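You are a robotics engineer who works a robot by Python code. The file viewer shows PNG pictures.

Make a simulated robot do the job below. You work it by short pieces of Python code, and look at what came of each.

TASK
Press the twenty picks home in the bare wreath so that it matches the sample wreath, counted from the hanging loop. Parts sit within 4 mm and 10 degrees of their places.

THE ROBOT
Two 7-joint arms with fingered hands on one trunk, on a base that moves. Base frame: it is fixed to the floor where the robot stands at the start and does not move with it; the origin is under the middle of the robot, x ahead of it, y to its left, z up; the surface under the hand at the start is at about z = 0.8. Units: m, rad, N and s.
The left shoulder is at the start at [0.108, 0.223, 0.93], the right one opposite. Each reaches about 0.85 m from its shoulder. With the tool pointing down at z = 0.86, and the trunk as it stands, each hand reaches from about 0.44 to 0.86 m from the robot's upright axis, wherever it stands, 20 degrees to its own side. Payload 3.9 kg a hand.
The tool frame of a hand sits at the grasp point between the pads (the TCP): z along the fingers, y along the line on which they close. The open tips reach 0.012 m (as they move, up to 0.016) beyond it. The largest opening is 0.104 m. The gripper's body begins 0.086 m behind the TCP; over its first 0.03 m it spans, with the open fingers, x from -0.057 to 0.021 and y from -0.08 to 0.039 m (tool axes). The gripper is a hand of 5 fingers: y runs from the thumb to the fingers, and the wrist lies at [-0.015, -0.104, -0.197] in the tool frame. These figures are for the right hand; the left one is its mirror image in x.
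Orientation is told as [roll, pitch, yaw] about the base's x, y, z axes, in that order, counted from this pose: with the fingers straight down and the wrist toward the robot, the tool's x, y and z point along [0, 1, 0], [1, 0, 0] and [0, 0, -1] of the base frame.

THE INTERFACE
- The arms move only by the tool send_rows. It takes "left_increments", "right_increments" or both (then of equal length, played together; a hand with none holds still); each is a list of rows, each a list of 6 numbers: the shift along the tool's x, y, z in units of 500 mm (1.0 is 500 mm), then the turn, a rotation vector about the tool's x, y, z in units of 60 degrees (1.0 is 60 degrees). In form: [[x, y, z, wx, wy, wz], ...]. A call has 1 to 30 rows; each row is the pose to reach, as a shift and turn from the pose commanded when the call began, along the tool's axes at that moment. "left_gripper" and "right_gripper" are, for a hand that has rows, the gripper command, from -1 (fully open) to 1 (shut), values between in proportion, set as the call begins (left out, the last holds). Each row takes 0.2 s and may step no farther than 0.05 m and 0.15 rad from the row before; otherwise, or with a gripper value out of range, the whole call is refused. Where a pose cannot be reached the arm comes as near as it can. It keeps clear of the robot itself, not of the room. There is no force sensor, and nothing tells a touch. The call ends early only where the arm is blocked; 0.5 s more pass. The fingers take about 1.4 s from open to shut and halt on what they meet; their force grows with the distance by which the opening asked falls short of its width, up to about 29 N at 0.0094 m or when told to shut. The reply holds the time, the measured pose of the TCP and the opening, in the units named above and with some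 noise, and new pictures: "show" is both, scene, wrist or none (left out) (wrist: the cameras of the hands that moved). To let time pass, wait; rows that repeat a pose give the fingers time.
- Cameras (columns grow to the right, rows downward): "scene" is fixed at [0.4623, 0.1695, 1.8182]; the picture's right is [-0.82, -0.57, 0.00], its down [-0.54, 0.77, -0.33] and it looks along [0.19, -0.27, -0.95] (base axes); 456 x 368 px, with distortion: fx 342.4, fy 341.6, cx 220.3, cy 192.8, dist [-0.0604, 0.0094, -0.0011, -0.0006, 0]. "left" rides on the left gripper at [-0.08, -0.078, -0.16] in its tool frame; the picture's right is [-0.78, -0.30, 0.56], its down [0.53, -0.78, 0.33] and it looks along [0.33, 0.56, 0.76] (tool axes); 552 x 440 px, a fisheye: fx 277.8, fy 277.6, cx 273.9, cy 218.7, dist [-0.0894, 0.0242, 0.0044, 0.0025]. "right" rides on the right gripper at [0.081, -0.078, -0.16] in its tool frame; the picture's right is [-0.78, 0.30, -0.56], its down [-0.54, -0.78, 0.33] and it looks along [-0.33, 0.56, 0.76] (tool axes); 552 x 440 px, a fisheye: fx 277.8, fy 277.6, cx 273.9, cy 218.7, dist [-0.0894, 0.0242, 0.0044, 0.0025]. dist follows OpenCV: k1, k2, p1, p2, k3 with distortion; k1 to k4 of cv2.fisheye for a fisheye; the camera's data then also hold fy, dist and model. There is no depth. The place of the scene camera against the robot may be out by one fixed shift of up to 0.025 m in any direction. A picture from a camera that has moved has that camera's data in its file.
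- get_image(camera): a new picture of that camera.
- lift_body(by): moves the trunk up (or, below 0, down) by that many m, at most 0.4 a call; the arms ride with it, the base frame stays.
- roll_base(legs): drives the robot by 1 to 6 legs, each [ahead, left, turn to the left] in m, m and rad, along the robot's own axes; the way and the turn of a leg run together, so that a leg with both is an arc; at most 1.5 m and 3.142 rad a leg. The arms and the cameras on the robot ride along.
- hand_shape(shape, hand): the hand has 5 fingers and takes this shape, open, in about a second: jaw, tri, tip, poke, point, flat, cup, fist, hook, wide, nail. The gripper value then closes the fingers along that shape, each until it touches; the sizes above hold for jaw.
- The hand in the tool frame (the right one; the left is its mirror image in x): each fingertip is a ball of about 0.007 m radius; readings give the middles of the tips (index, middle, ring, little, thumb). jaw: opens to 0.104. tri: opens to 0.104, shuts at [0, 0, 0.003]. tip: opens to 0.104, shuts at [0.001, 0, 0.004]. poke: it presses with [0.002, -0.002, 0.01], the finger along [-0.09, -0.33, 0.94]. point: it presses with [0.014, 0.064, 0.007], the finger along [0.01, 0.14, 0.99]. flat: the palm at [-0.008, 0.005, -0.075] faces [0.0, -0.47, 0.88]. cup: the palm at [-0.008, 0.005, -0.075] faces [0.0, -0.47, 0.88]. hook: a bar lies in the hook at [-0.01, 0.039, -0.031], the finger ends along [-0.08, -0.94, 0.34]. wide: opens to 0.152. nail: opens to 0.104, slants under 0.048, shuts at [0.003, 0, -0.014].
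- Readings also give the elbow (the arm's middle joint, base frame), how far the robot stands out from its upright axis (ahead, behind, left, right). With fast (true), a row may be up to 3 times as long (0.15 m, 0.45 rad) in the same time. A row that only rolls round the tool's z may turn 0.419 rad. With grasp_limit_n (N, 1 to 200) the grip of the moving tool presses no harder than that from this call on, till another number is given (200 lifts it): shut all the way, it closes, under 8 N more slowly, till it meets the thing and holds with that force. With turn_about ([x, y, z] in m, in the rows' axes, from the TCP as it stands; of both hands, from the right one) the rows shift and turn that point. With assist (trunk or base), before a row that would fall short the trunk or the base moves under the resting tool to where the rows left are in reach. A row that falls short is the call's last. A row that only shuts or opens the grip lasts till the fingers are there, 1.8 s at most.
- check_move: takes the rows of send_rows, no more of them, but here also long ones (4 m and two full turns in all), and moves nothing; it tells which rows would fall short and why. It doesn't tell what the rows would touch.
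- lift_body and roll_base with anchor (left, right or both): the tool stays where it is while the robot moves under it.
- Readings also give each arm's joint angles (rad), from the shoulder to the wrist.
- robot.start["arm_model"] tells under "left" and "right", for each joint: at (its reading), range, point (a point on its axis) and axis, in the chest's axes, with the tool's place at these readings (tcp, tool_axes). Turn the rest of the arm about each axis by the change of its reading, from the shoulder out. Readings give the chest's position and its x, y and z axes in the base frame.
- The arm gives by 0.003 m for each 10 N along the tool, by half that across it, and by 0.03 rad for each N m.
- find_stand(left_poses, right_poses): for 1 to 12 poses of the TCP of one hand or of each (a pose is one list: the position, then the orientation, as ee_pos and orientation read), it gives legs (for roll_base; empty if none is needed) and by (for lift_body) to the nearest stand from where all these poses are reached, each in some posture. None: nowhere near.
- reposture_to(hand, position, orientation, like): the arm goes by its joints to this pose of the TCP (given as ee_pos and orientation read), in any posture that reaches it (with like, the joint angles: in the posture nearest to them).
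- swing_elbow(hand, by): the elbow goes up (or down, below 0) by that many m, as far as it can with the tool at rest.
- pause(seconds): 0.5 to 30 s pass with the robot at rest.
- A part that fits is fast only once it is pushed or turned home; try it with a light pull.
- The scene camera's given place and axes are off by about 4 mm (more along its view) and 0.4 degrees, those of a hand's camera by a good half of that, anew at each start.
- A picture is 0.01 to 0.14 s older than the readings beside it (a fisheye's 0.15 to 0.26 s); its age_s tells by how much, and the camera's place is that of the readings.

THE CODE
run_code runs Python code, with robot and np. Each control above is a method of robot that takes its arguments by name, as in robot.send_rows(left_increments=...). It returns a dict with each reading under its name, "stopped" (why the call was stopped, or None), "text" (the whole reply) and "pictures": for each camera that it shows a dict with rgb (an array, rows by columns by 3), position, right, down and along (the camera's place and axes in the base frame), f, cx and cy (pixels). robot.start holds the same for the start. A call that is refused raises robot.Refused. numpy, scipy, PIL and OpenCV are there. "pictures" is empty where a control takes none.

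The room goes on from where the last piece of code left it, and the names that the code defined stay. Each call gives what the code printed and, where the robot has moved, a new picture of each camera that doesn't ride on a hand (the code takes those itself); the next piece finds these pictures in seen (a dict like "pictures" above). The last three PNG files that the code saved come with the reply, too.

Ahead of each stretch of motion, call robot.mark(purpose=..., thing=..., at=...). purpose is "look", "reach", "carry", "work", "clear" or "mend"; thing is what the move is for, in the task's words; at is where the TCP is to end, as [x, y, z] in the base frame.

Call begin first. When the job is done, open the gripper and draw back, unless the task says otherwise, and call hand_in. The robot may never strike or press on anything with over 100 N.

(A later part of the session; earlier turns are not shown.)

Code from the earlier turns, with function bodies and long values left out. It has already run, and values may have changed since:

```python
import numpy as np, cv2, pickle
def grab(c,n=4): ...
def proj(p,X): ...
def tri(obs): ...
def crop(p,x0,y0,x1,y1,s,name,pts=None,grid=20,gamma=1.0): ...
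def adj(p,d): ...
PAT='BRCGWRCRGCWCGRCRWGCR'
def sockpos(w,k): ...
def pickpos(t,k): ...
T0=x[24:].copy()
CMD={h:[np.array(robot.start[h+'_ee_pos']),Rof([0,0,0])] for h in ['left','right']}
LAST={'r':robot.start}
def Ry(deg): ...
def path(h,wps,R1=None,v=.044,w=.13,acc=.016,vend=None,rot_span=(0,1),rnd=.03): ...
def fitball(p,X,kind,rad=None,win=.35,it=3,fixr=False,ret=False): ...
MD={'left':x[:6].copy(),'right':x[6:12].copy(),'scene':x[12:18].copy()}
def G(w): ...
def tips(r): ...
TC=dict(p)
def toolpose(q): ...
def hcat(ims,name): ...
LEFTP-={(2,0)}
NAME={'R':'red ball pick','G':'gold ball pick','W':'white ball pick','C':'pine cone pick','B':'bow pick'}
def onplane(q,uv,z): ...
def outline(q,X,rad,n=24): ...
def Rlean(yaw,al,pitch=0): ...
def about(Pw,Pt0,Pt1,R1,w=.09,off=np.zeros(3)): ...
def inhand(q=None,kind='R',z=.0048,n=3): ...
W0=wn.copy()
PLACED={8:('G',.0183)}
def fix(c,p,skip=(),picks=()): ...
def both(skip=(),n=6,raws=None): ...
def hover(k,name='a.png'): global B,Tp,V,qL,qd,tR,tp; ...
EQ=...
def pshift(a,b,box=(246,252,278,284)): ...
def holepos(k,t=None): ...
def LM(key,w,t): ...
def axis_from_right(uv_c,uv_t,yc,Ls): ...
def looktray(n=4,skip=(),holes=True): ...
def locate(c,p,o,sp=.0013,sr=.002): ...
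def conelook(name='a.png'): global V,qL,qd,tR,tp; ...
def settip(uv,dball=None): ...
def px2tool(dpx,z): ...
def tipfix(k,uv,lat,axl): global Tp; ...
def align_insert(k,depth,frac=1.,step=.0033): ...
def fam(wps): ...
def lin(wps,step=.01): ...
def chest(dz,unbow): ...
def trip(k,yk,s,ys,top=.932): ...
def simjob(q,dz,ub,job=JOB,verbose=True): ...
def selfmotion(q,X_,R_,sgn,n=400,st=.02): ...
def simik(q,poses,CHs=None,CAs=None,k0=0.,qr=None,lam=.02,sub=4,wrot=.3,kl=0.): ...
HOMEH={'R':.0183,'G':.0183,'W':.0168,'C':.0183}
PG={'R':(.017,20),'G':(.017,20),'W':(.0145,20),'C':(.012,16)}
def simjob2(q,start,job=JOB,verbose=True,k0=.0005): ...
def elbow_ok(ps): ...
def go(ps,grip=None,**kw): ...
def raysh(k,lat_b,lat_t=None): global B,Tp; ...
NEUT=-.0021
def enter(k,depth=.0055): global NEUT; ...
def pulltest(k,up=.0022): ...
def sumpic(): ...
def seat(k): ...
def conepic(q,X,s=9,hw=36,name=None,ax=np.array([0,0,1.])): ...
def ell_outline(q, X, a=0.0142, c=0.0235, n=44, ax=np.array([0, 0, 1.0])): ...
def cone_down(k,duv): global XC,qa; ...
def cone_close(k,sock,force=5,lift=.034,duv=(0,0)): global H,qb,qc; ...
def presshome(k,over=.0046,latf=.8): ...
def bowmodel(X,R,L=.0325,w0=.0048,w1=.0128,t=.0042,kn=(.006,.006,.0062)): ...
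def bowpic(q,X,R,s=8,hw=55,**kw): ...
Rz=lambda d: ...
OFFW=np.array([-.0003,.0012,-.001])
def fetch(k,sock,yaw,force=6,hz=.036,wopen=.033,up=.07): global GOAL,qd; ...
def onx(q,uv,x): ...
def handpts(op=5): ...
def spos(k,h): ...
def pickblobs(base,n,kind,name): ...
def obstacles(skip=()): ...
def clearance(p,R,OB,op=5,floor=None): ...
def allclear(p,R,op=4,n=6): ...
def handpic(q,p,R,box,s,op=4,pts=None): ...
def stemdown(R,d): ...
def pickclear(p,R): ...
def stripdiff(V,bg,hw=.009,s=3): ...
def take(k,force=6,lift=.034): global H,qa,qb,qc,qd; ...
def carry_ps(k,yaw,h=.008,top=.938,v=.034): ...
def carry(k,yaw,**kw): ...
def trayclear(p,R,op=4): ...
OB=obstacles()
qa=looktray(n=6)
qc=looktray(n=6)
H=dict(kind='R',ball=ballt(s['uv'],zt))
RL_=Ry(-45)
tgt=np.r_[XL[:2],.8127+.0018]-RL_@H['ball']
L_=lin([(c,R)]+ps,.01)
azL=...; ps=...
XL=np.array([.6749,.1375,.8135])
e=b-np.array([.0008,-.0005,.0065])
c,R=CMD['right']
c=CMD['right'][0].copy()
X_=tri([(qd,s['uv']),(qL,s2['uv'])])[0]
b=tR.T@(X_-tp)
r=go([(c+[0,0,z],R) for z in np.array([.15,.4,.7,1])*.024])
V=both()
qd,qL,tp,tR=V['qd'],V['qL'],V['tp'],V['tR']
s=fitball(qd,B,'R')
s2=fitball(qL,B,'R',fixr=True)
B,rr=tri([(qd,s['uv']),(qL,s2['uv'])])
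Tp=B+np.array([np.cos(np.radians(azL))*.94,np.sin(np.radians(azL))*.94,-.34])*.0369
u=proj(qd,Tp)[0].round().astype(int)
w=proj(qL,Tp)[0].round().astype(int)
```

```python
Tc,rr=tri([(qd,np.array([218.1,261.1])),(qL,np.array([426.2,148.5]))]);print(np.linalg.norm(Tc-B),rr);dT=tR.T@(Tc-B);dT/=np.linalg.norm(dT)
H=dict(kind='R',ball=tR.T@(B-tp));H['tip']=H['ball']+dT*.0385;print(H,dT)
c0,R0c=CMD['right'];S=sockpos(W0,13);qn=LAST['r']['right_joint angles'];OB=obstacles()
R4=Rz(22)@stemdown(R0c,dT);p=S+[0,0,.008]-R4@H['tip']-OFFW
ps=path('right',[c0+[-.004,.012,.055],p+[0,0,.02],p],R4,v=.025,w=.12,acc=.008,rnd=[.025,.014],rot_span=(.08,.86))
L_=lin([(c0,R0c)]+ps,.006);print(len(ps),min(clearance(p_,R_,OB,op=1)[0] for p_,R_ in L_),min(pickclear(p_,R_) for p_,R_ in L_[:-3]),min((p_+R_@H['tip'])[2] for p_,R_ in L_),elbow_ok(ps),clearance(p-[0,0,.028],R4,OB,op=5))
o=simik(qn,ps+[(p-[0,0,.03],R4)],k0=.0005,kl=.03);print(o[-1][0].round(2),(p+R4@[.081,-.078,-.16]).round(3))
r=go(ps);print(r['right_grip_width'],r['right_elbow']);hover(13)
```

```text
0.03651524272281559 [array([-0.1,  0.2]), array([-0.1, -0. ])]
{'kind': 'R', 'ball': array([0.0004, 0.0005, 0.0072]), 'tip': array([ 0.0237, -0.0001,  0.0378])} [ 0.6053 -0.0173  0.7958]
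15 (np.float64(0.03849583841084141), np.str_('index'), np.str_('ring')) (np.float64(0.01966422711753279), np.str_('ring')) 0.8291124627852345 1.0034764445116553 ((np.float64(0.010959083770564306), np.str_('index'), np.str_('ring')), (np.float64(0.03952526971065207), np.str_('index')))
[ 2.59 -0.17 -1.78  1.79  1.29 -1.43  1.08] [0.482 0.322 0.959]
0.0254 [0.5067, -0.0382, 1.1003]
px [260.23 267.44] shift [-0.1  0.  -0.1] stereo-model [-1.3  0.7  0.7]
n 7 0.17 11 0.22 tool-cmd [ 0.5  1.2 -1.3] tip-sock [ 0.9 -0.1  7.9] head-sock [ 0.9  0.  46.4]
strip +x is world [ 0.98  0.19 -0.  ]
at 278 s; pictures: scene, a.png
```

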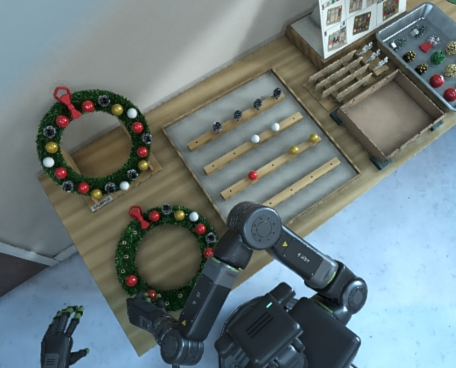

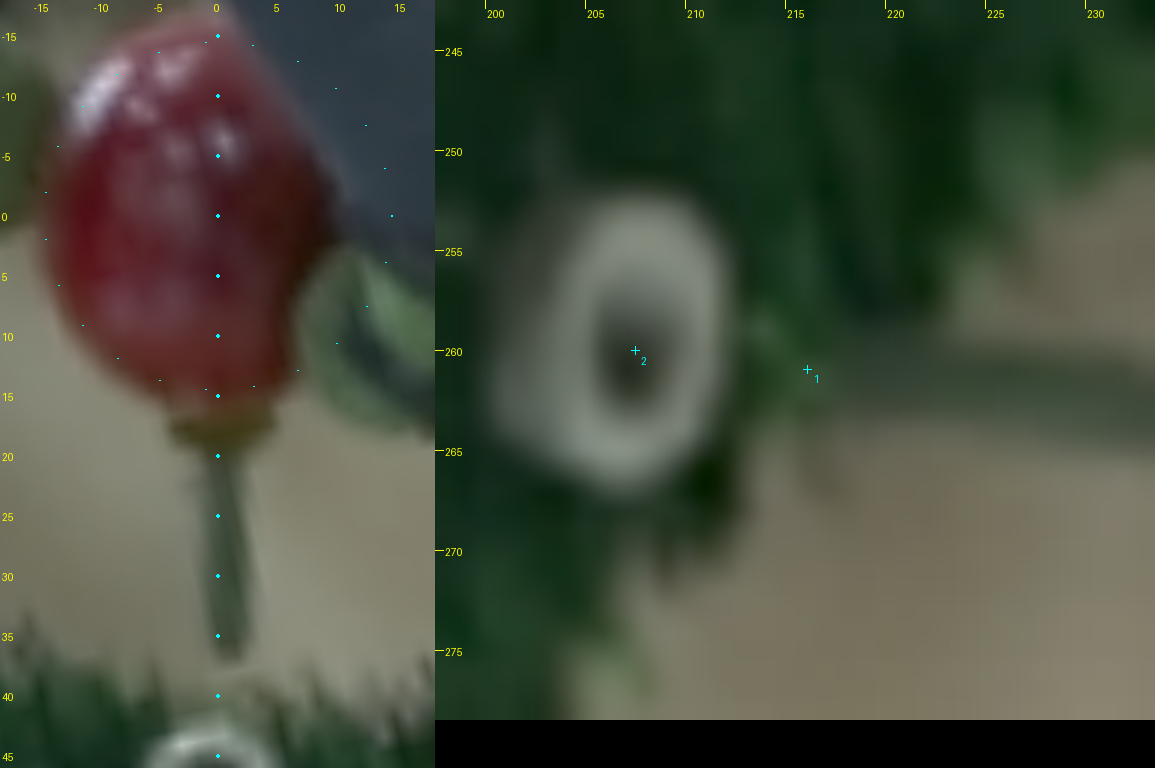

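```python
raysh(13,0,.5);print(seat(13))
u=proj(qL,sockpos(W0,13))[0].round().astype(int);crop(qL,u[0]-40,u[1]-50,u[0]+30,u[1]+15,8,'b.png',gamma=.7,grid=10,pts=list(outline(qL,sockpos(W0,13)+[0,0,.0183],.0145,10)))
```

```text
ray.lat 0.63 ball [0.3 0.6 7.1] tip-sock [ 1.5 -0.4  7.4]
px [260.49 267.74] shift [-0.3 -0.1 -0.1] stereo-model [-0.9  0.5  0.5]
n 7 0.13 11 0.19 tool-cmd [ 0.4  1.2 -0.1] tip-sock [-0.2 -0.2 -4.2] head-sock [-0.2 -0.2 34.8]
strip +x is world [ 0.98  0.19 -0.  ]
ENTER True shift 0.3 give 1.1 depth 4.2
px [262.48 267.71] shift [-1.1  0.5 -0.8] stereo-model [ 0.3 -0.2 -0.2]
n 7 0.16 10 0.25 tool-cmd [0.4 1.9 4.3] tip-sock [  0.8   0.6 -19. ] head-sock [ 0.6  0.5 20. ]
strip +x is world [0.98 0.19 0.  ]
PRESS False give 5.0 h 20.0 w 0.0223
False
at 280 s; pictures: scene, a.png, b.png
```

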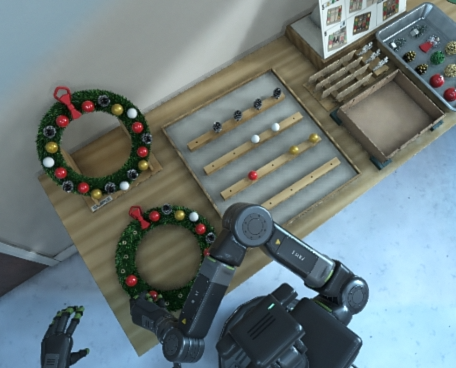

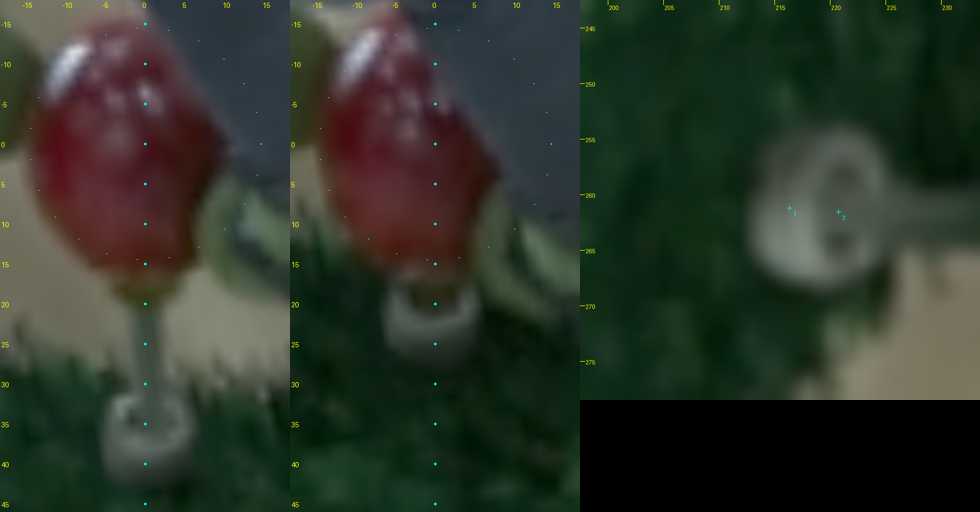

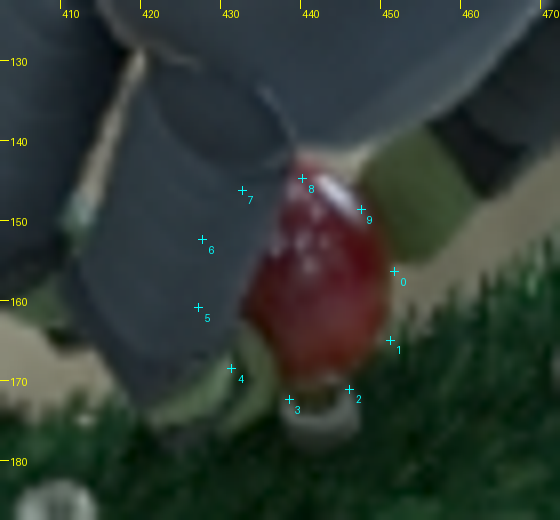

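```python
S=sockpos(W0,13);hcat([crop(qd,215,235,295,300,11,None,gamma=.6,grid=5,pts=list(proj(qd,[S,S+[0,0,.0183],B]))),crop(qL,400,120,470,190,10,None,gamma=.5,grid=10)],'a.png')
print(np.array(LAST['r']['right_fingertips'])*1e3,LAST['r']['right_joint angles'],((np.array(LAST['r']['right_ee_pos'])-CMD['right'][0])*1e3).round(1),LAST['r']['right_elbow']);print(allclear(tp,tR,op=1))
s=fitball(qd,B,'R');s2=fitball(qL,B,'R',fixr=True);print(s2 and s2['n'],s2 and (tri([(qd,s['uv']),(qL,s2['uv'])])[0]-S)*1e3)
print({k:(v['uv']-proj(qd,LM(k,W0,T0))[0]).round(2).tolist() for k,v in qd['o'].items()})
```

```text
[[  8.4  18.    3.8]
 [ -9.4  18.6   2.8]
 [-25.   -4.1 -66.2]
 [-37.7  -5.4 -70.3]
 [ -1.1 -17.5   3.5]] [2.407, -0.136, -1.616, 1.792, 1.162, -1.623, 1.009] [1.1 1.2 4. ] [0.5246, -0.0398, 1.0728]
{(np.str_('index'), np.str_('ring')): np.float64(10.2)}
26 [ 0.4396  0.2883 20.798 ]
{('s', 10): [0.06, 0.05], ('s', 11): [0.28, -0.12], ('s', 12): [-0.13, -0.02], ('s', 14): [-0.09, -0.03], ('b', 5): [0.04, 0.27], ('b', 3): [-0.31, -0.11], ('b', 1): [0.05, 0.18]}
at 280 s; pictures: a.png
```

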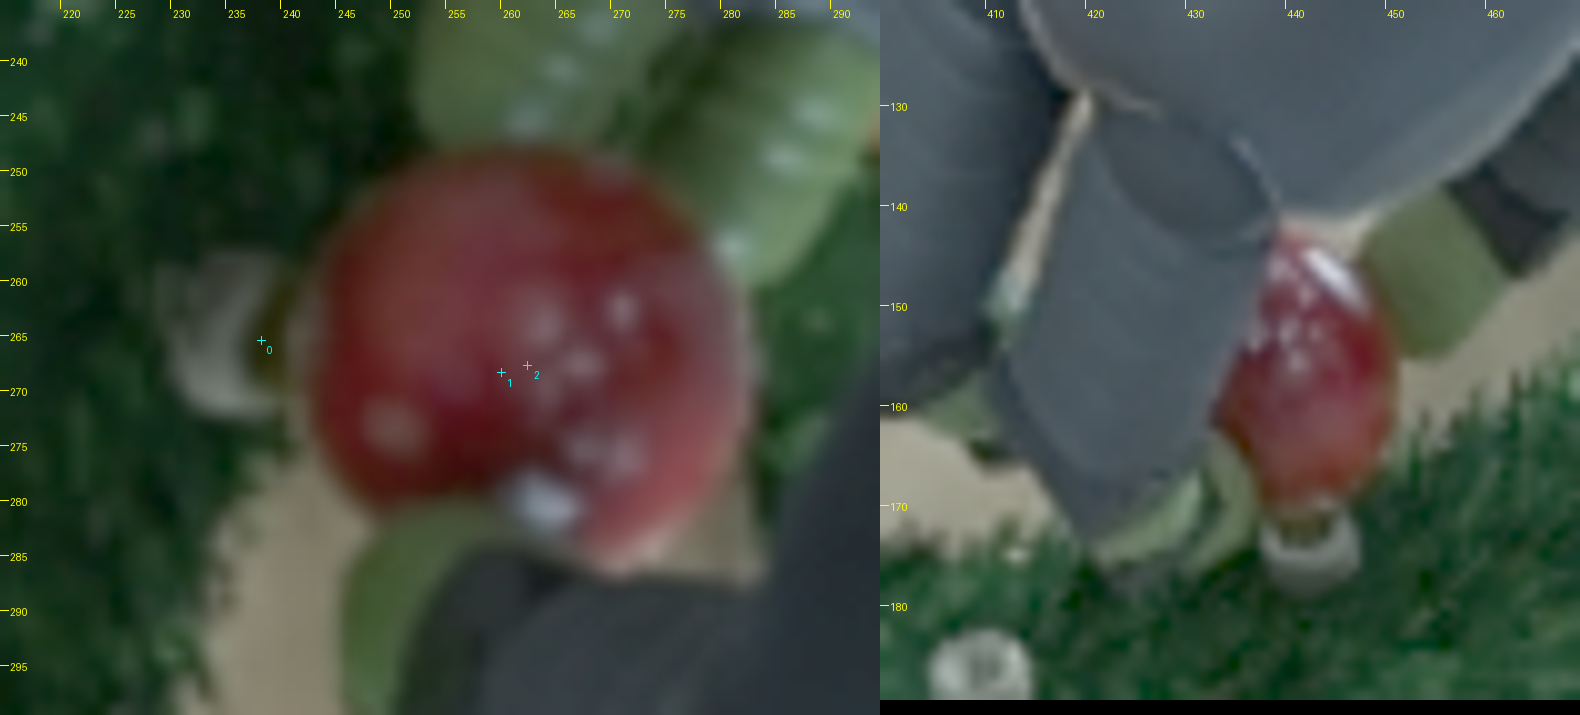

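```python
c,R=CMD['right'];c=c.copy();lat=-np.r_[(B-S)[:2],0]*.7
r=go([(c+lat-[0,0,z],R) for z in (.0013,.0026)]);hover(13);print('give',((tp-CMD['right'][0])[2]-NEUT)*1e3,r['right_grip_width'])
hcat([crop(qd,215,235,295,300,11,None,gamma=.6,grid=5,pts=list(proj(qd,[S,S+[0,0,.0183],B]))),crop(qL,400,120,470,190,10,None,gamma=.5,grid=10,pts=list(outline(qL,S+[0,0,.0183],.0145,10)))],'a.png')
```

```text
px [262.77 268.22] shift [-0.3 -0.2 -0. ] stereo-model [-0.3  0.2  0.2]
n 6 0.16 10 0.2 tool-cmd [0.7 2.4 4.9] tip-sock [  0.7   0.6 -20.8] head-sock [ 0.5  0.4 18.1]
strip +x is world [0.98 0.19 0.01]
give 5.535547787157757 0.0233
at 281 s; pictures: scene, a.png
```

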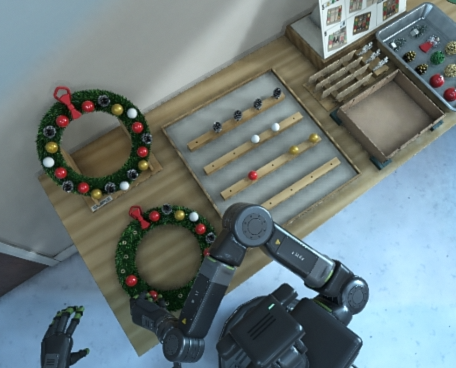

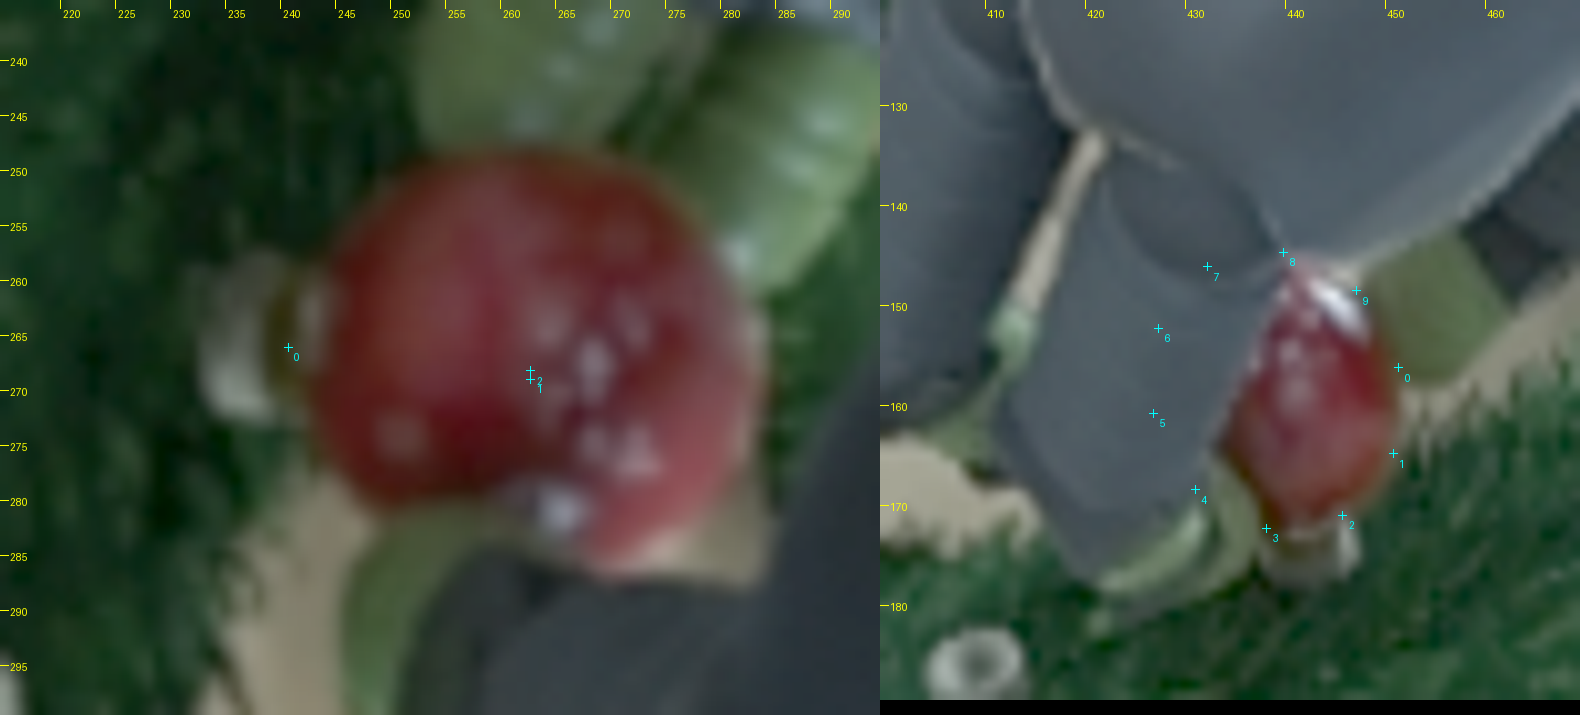

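```python
c,R=CMD['right'];r=go([(c-[0,0,.0012],R)]);hover(13);print('give',((tp-CMD['right'][0])[2]-NEUT)*1e3,r['right_grip_width']);print(pulltest(13));sumpic()
```

```text
px [263.01 268.06] shift [-0.1  0.2 -0.1] stereo-model [0. 0. 0.]
n 6 0.16 10 0.21 tool-cmd [0.8 2.5 5.9] tip-sock [  0.9   0.8 -20.8] head-sock [ 0.6  0.5 18.1]
strip +x is world [0.98 0.19 0.01]
give 6.588949154492985 0.0231
px [261.05 267.23] shift [1.4 0.1 0.6] stereo-model [-0.9  0.5  0.5]
n 6 0.17 10 0.21 tool-cmd [ 1.   1.5 -1.4] tip-sock [  0.5   0.3 -20.6] head-sock [ 0.5  0.2 18.3]
strip +x is world [ 0.98  0.19 -0.  ]
PULL True give -0.7 h 18.3 w 0.0225
True
at 282 s; pictures: scene, a.png
```

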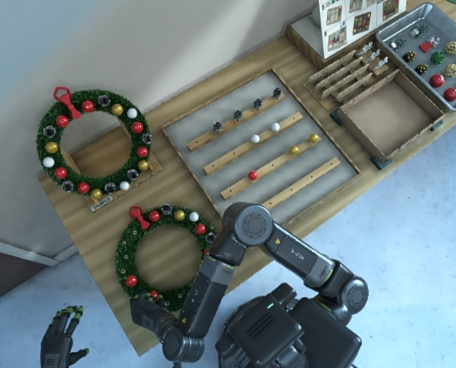

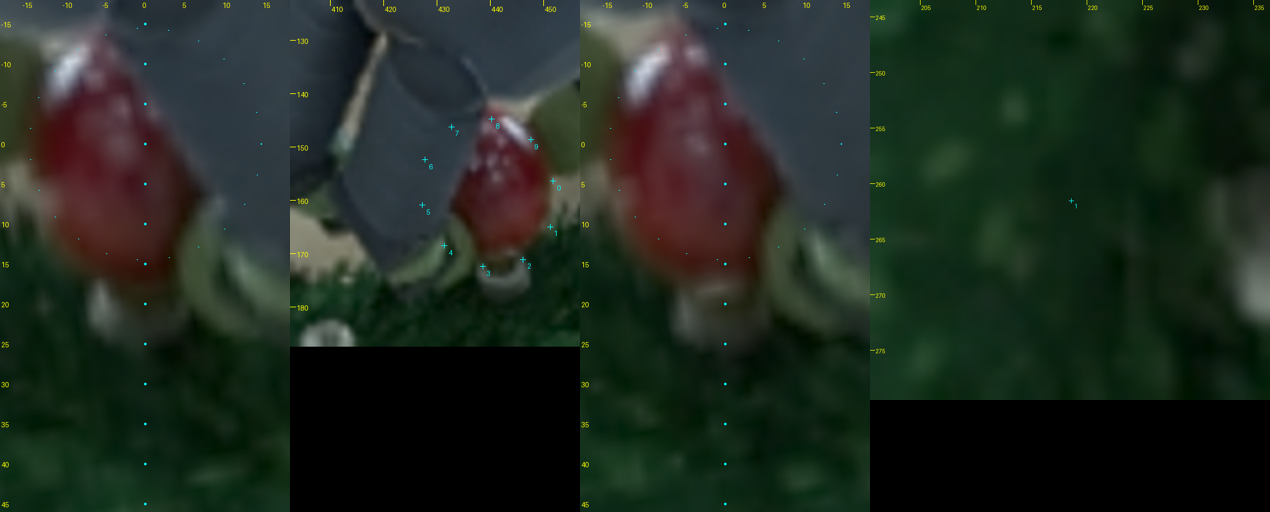

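```python
def yawscan(k,done):
    global PLACED
    old=dict(PLACED)
    for j in done:PLACED[j]=(PAT[j],0)
    ob=obstacles(skip=(k,));PLACED=old;z=HOMEH[PAT[k]]+(.0085 if PAT[k]=='C' else .0062)-.001
    m=np.array([n.startswith(('pick','bow','sample')) for n in ob[1]]);ob=(ob[0][m],ob[1][m])
    return [round(clearance(sockpos(W0,k)+[0,0,z],Ry(y),ob,op=5)[0][0]*1e3) for y in range(-30,91,10)]
print('yaw',list(range(-30,91,10)))
order=[14,11,18,9,10,12,16,17,19]
for i,k in enumerate(order):print(k,PAT[k],yawscan(k,order[:i]))
print()
order=[14,16,18,17,19,9,10,12,11]
for i,k in enumerate(order):print(k,PAT[k],yawscan(k,order[:i]))
print(LEFTP)
```

```text
yaw [-30, -20, -10, 0, 10, 20, 30, 40, 50, 60, 70, 80, 90]
14 C [-4, -5, -6, -5, -3, -3, -4, -3, 0, 3, 7, 11, 15]
11 C [39, 34, 29, 25, 23, 21, 22, 21, 20, 21, 23, 27, 32]
18 C [49, 53, 56, 55, 51, 47, 43, 39, 36, 34, 33, 34, 36]
9 C [10, 15, 19, 23, 20, 16, 11, 7, 3, 0, -3, -4, -3]
10 W [1, 4, 4, 0, -5, -10, -12, -10, -11, -13, -11, -5, -6]
12 G [-2, -6, -7, -7, -5, -7, -8, -5, -4, -7, -7, -5, -1]
16 W [-1, -4, -5, -5, -3, 1, 5, 9, 13, 18, 22, 21, 17]
17 G [-12, -11, -6, -1, 3, 6, 9, 11, 11, 7, 3, -1, -4]
19 R [10, 13, 17, 15, 11, 7, 3, -2, -7, -11, -11, -8, -11]

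14 C [-4, -5, -6, -5, -3, -3, -4, -3, 0, 3, 7, 11, 15]
16 W [-1, -4, -5, -5, -3, 1, 5, 9, 13, 18, 22, 21, 17]
18 C [39, 42, 46, 50, 51, 47, 43, 39, 36, 34, 33, 34, 35]
17 G [-12, -11, -6, -1, 3, 6, 9, 11, 11, 7, 3, -1, -4]
19 R [10, 13, 17, 15, 11, 7, 3, -2, -7, -11, -11, -8, -11]
9 C [10, 15, 19, 23, 20, 16, 11, 7, 3, 0, -3, -4, -3]
10 W [1, 4, 6, 9, 11, 11, 12, 15, 11, 7, 2, -3, -6]
12 G [-2, -6, -7, -7, -5, -7, -8, -5, -2, 2, 7, 11, 16]
11 C [22, 18, 13, 9, 5, 1, -3, -5, -6, -4, -5, -6, -6]
{(3, 4), (3, 1), (2, 2), (3, 2), (1, 3), (1, 1), (1, 4), (2, 3), (3, 3)}
at 282 s; pictures: none, as the robot has not moved
```

```python
OB=obstacles(skip=(13,));k=(3,1);X=pickpos(T0,k);c,Rc=CMD['right'];a=c-Rc[:,2]*.035
ps=[(c.copy(),Rc.copy())]+path('right',[a,np.r_[a[:2]+[.01,-.03],.95],np.r_[X[:2],.94],X+[0,0,.042]],Ry(25),rnd=[.012,.04,.028],rot_span=(.12,.8))
print(len(ps),min(clearance(p_,R_,OB,op=5)[0] for p_,R_ in lin(ps,.01)[:-10]),elbow_ok(ps))
robot.mark(purpose='reach',thing='pine cone pick',at=(X+[0,0,.0056]).tolist());r=go(ps,G(.031),grasp_limit_n=12)
qd=looktray(n=8);print(list(qd['o']),qd['rms'],(qd['e']*1e3).round(1),r['right_elbow'],r['right_joint angles'])
def conepic2(k):
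    qL2=fix('left',grab('left',8));print({k_:(v['uv']-proj(qL2,LM(k_,W0,T0))[0]).round(1).tolist() for k_,v in qL2['o'].items() if k_[0]=='b'})
    hcat([conepic(qd,pickpos(T0,k),s=9,hw=30)]+[conepic(qL2,sockpos(W0,j)+[0,0,.0215],s=9,hw=30) for j in sorted(PLACED) if PLACED[j][0]=='C' and j>6][-2:],'a.png')
conepic2(k)
```

```text
19 (np.float64(0.01509808095335209), np.str_('index'), np.str_('ring')) 0.9762826716998261
[('p', (2, 2)), ('h', (2, 1)), ('h', (2, 0)), ('h', (3, 0))] 0.0580910925042576 [-0.   0.3  0.6  0.2 -0.2 -0.6] [0.4288, -0.326, 0.977] [2.133, 0.841, -1.314, 0.913, 1.723, -1.393, -0.464]
{('b', 8): [-0.2, -0.0], ('b', 7): [-0.1, -0.1], ('b', 5): [0.0, -0.3], ('b', 3): [-0.1, 0.3], ('b', 15): [-0.4, -0.3], ('b', 1): [0.2, -0.4], ('b', 13): [0.0, -0.3]}
at 288 s; pictures: scene, a.png
```

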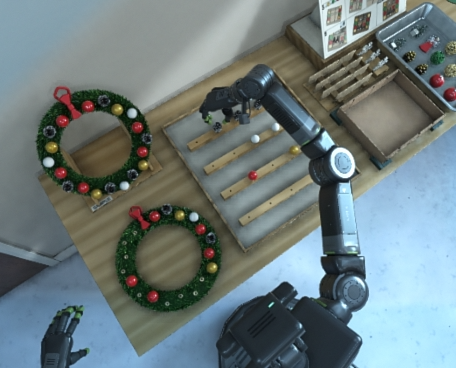

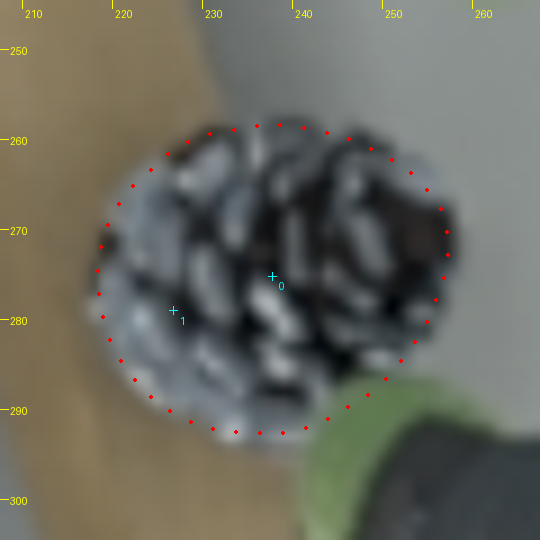

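```python
EQ['C']=np.array([.0005,-.0004,.009])
def cone_down(k,duv):
    global qa,XC,ZT
    Xc=pickpos(T0,k);XC=onplane(qd,proj(qd,Xc)[0]+duv,Xc[2]);tp,tR=toolpose(qd);c=CMD['right'][0];d=(XC-[0,0,.0032])-tp-tR@EQ['C'];d[2]=.5*d[2]+.5*(XC[2]-.0032+EQ['C'][2]+.0004-c[2])
    go(path('right',[c+d],v=.018,acc=.009));qa=looktray(n=8,skip=[k]);tp,tR=toolpose(qa);zs=np.array([tp[2],CMD['right'][0][2],LAST['r']['right_ee_pos'][2]])-XC[2]+.0032
    print('n',len(qa['o']),'err',((tR.T@(XC-[0,0,.0032]-tp)-EQ['C'])*1e3).round(1),'z pnp/cmd/read',(zs*1e3).round(1),'px',proj(qa,XC)[0].round(1),'want',proj(adj(TC,MD['right']),EQ['C']-[0,0,.0032])[0].round(1))
    conepic(qa,XC,s=10).save('a.png')
cone_down(k,[0,.3])
```

```text
n 4 err [-0.2 -1.  -0.8] z pnp/cmd/read [ 8.2 10.   9.6] px [260.9 269.2] want [260.5 268.1]
at 290 s; pictures: scene, a.png
```

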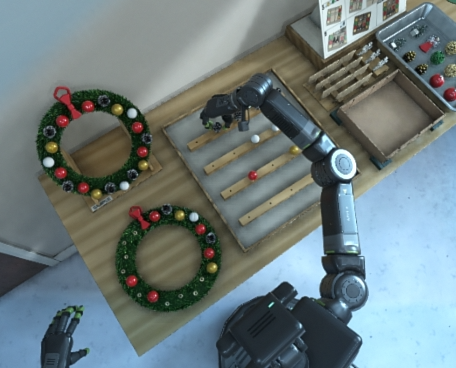

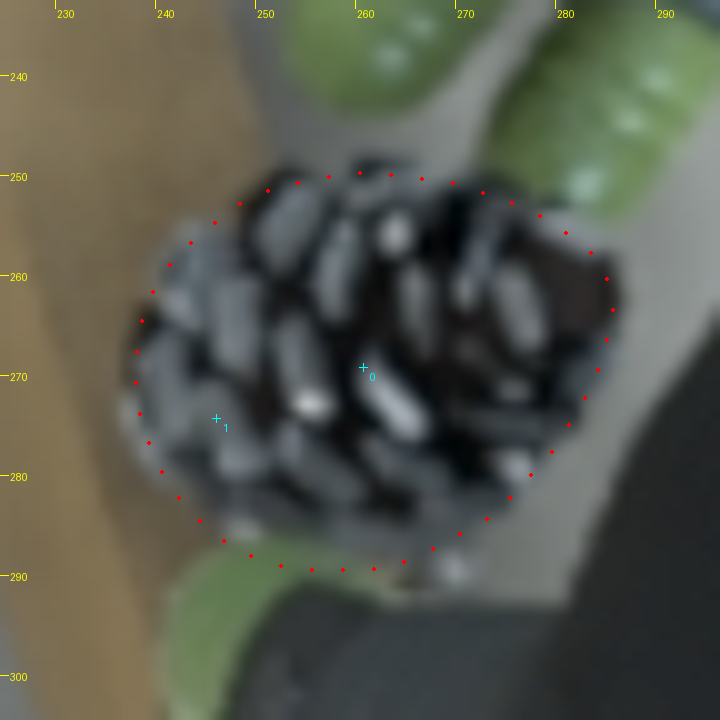

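```python
cone_close(k,14)
```

```text
closed 0.0213 [ 18.3  17.5 -18. ]
lifted 0.0213 [ 18.3  17.5 -18. ]
shift on closing (array([ 0., -4.]), 0.73) on lifting (array([-0.2,  0. ]), 0.87) ref [ 0.3 -1.4  8.2]
tip px if straight [234.8 274.7] [1.5305 1.2393 8.2425]
at 293 s; pictures: scene, a.png
```

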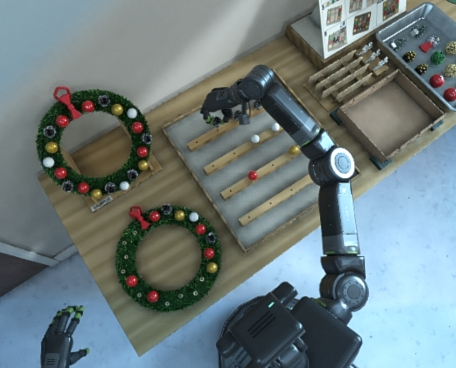

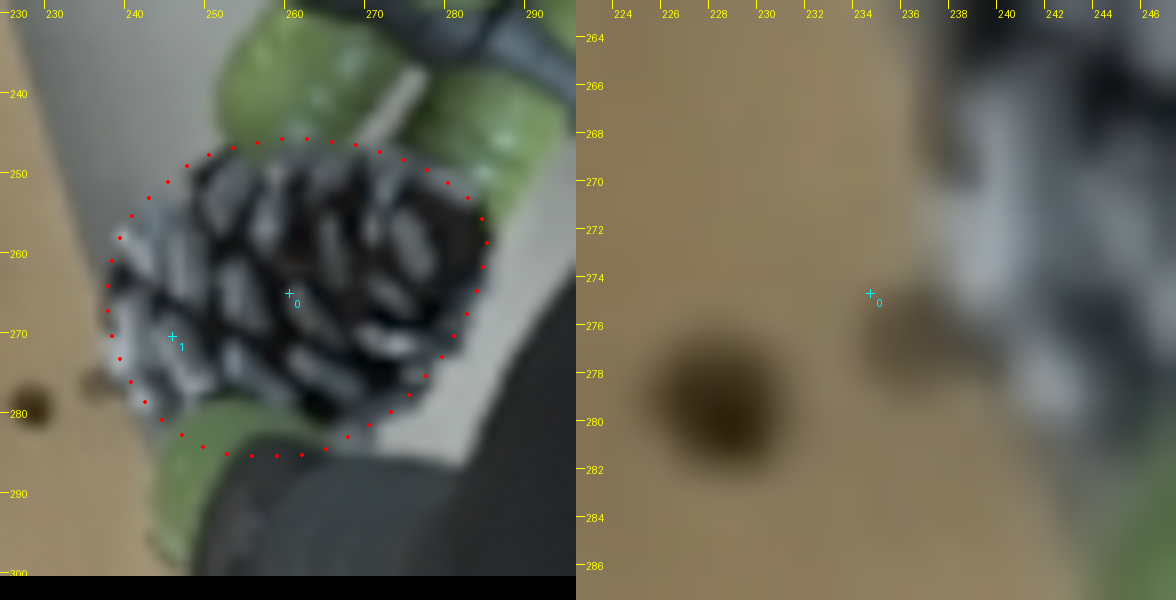

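```python
settip([236.4,276.7]);r=carry(14,78,top=.94);print(r['right_joint angles'],r['right_elbow'],r['right_grip_width']);hover(14);print(pshift(qc,qd))
```

```text
tip-head [-1.5 -1.5 38.4]
[2.114, 0.124, -1.319, 1.393, 1.85, -1.192, -0.168] [0.5443, -0.1255, 0.9855] 0.0215
n 8 0.15 12 0.16 tool-cmd [ 1.3  2.3 -1.5] tip-sock [1.7 1.3 7.5] head-sock [ 1.6  1.1 46. ]
strip +x is world [0.94 0.35 0.  ]
(array([0.8, 0.2]), 0.66)
at 298 s; pictures: scene, a.png
```

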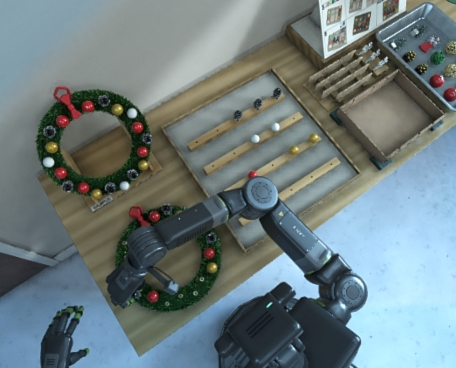

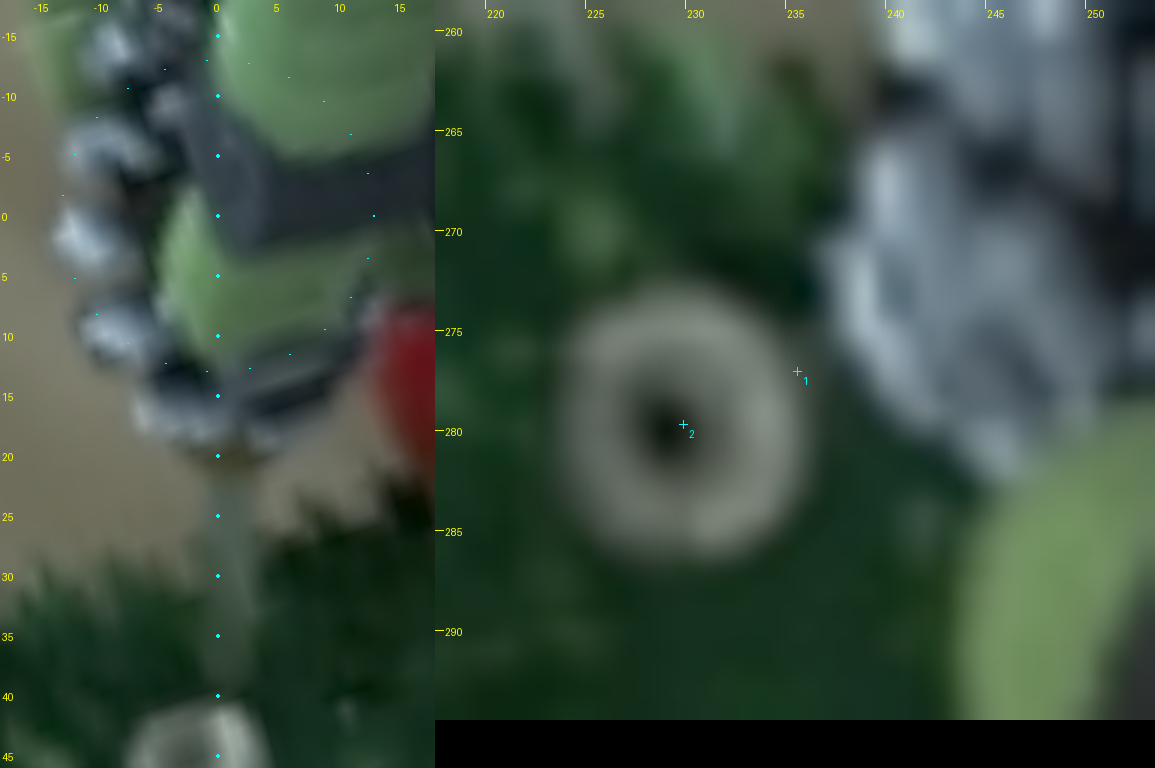

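```python
def presshome(k,over=.0058,latf=.8):
    S=sockpos(W0,k);c,R=CMD['right'];c=c.copy();kind=H['kind'];q0=qd;B_=tp+tR@H['ball'];d=(B_-S)[2]-HOMEH[kind]+over-((tp-c)[2]-NEUT);lat=-np.r_[(B_-S)[:2],0]*latf
    robot.mark(purpose='work',thing=f'press the {NAME[kind]} home in socket {k}',at=(c-[0,0,d]).tolist())
    r=go([(c+lat*min(1,f*3.5)-[0,0,d*f],R) for f in [.15,.35,.55,.72,.87,1]],G(PG[kind][0]),grasp_limit_n=PG[kind][1]);hover(k,'b.png')
    give=(tp-CMD['right'][0])[2]-NEUT;h=(B-S)[2]
    if kind not in 'RGW':print('pshift',pshift(q0,qd))
    ok=give>.004 and h<HOMEH[kind]+.0008;print('PRESS',ok,'give',round(give*1e3,1),'h',round(h*1e3,1),'w',r['right_grip_width']);return ok
raysh(14,.8);OB=obstacles();print(clearance(tp-[0,0,(B-sockpos(W0,14))[2]-.0183]-np.r_[(Tp-sockpos(W0,14))[:2],0],tR,OB,op=3));print(seat(14))
conepic(qL,sockpos(W0,14)+[0,0,.0215],s=8,hw=36).save('b.png')
```

```text
ray.lat 0.45 ball [1.  1.8 9.5] tip-sock [2.4 1.9 5.9]
((np.float64(0.011637866135906427), np.str_('thumb'), np.str_('pick13')), (np.float64(0.045491418715918885), np.str_('thumb')))
n 8 0.17 11 0.15 tool-cmd [0.8 2.  0.1] tip-sock [-0.5 -0.3 -3.9] head-sock [-0.6 -0.5 34.9]
strip +x is world [0.94 0.34 0.  ]
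ENTER True shift 0.9 give 1.6 depth 3.9
n 8 0.15 12 0.22 tool-cmd [1.  2.6 3.9] tip-sock [  0.2   0.8 -21.6] head-sock [ 0.1  0.6 17.2]
strip +x is world [0.94 0.35 0.  ]
pshift (array([ 1. , -1.6]), 0.78)
PRESS True give 4.7 h 17.2 w 0.0186
n 8 0.11 12 0.17 tool-cmd [ 1.   2.4 -2.6] tip-sock [  0.1   0.2 -21.3] head-sock [ 0.1  0.3 17.5]
strip +x is world [ 0.94  0.35 -0.  ]
pshift (array([-0.2,  0.2]), 0.89)
PULL True give -1.9 h 17.5 w 0.0184
True
at 302 s; pictures: scene, a.png, b.png
```

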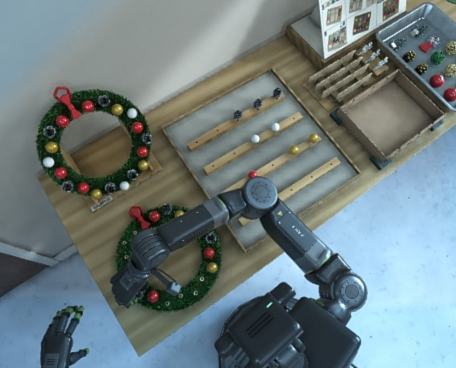

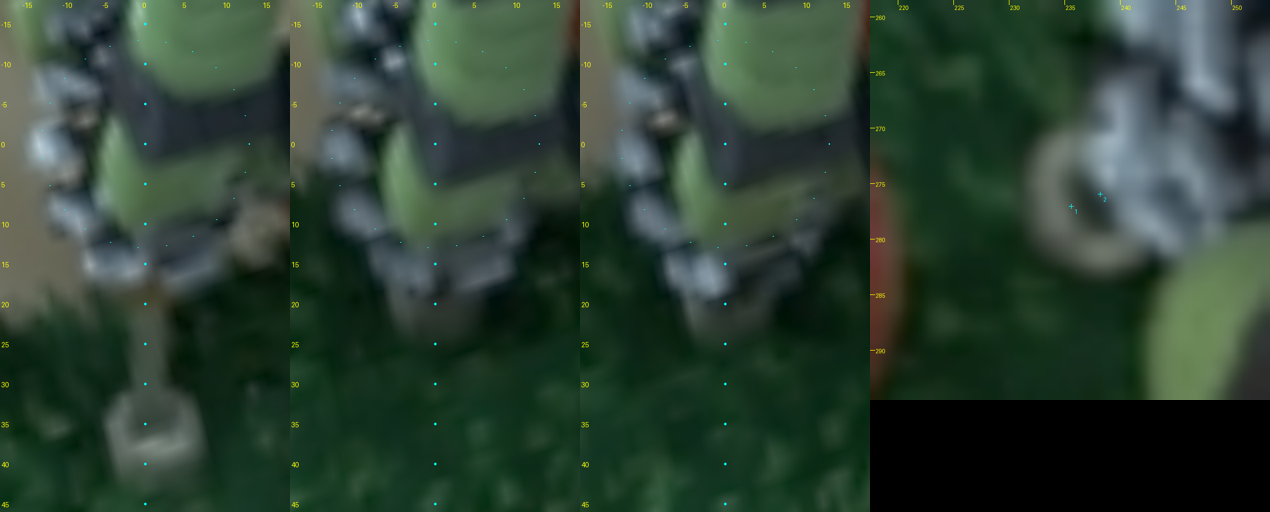

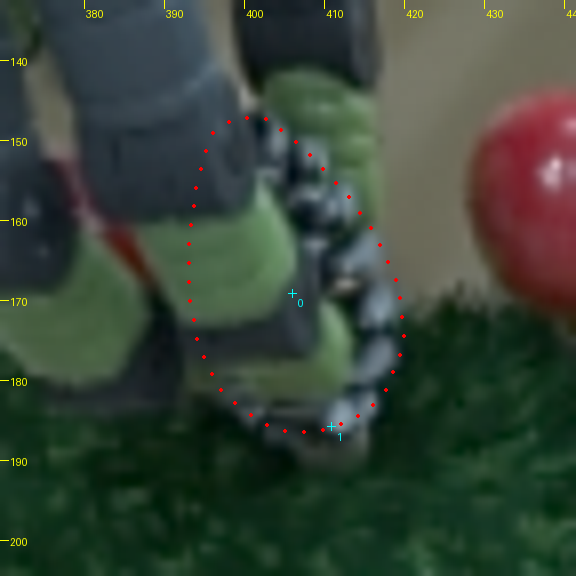

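```python
OFFW=np.array([.0003,.0017,-.001]);fetch((2,2),16,25,up=.075)
qL2=fix('left',grab('left',8));conepic(qL2,sockpos(W0,14)+[0,0,.0215],s=9,hw=30).save('b.png')
```

```text
open px [260.1 269.8] n 7 err [-0.5 -1.  -0. ] z pnp/cmd/read [np.float64(6.0), np.float64(6.7), np.float64(6.2)]
closed 0.0218 [ 16.6  17.2 -18.2]
lifted 0.0218 [ 16.6  17.8 -18.2]
closed px [261.8 268.1] lifted px [261.9 268.2] dist 0.1941
tip px if straight [238.6 276.3] [-0.8189  0.3456  6.2976]
[2.11, 1.239, -1.267, 1.384, 1.787, -1.443, -0.367] [0.3176, -0.3826, 0.9507]
at 312 s; pictures: scene, a.png, b.png
```

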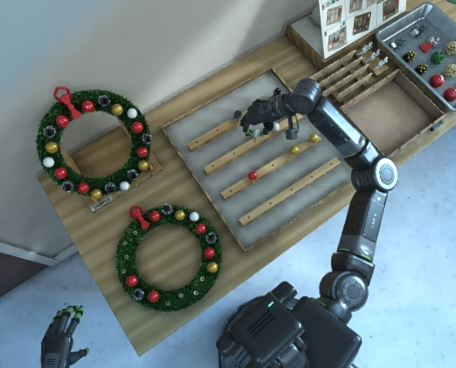

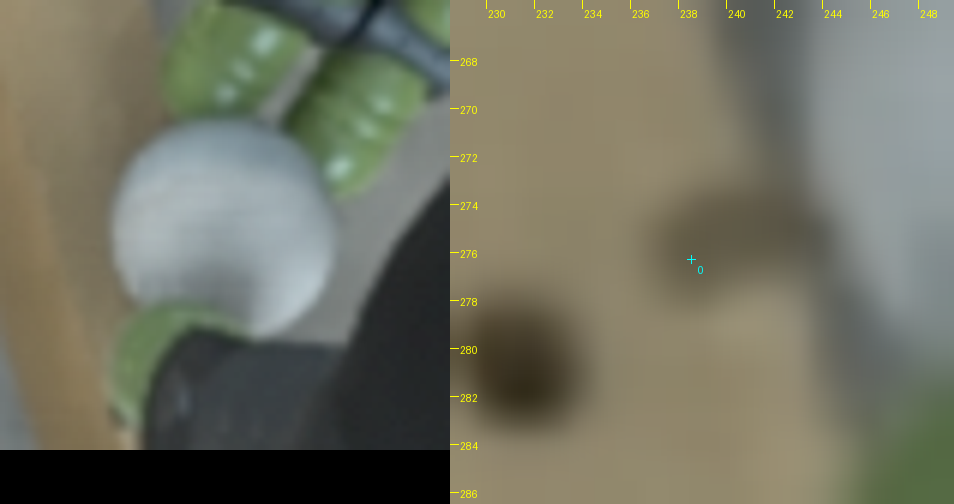

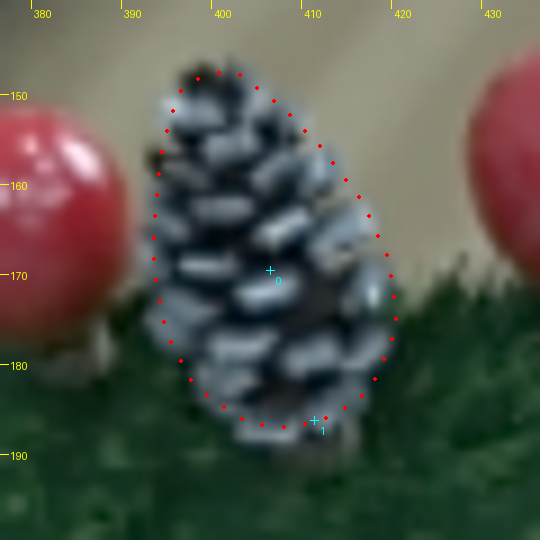

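```python
settip([238.8,275.9]);r=carry(16,55,top=.94);print(r['right_joint angles'],r['right_elbow'],r['right_grip_width']);hover(16)
```

```text
tip-head [ 0.6 -0.2 37. ]
[2.15, 0.091, -1.377, 1.253, 1.623, -1.187, 0.119] [0.5476, -0.115, 0.9967] 0.0211
px [262.37 267.82] shift [-0.1  0.3 -0.2] stereo-model [-1.6 -0.3  2.3]
n 7 0.15 12 0.15 tool-cmd [ 2.5  3.6 -2.4] tip-sock [2.4 2.2 6.9] head-sock [ 2.5  2.1 43.9]
strip +x is world [0.83 0.55 0.  ]
at 318 s; pictures: scene, a.png
```

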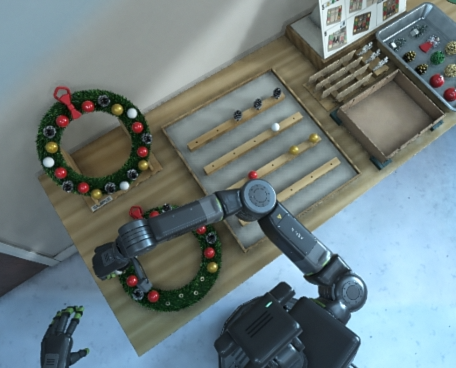

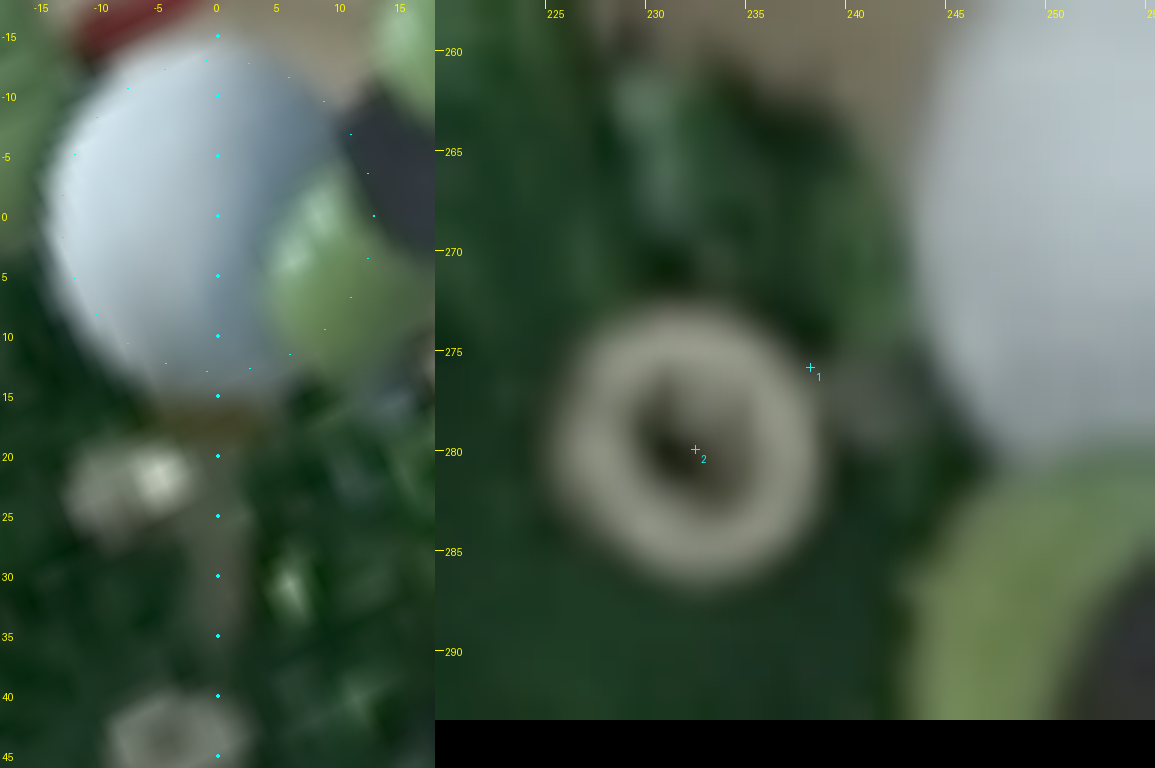

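```python
a=qd['rgb'].astype(float);g=np.clip((a[...,0]*1.0+a[...,2]*.6-a[...,1]*1.0)*4,0,255).astype(np.uint8);g=np.dstack([g]*3)
hcat([crop(qd,230,266,252,288,30,None,gamma=.5,grid=2,pts=proj(qd,[Tp])),crop(g,230,266,252,288,30,None,grid=2,pts=proj(qd,[Tp]))],'a.png')
X_=tipfix(16,[240.3,277.9],.3,35.4)
```

```text
stereo tip centre - sock [4.  0.3 7. ] [array([ 0.1, -0. ]), array([0.1, 0. ])] model [2.4 2.2 8.5]
at 318 s; pictures: a.png
```

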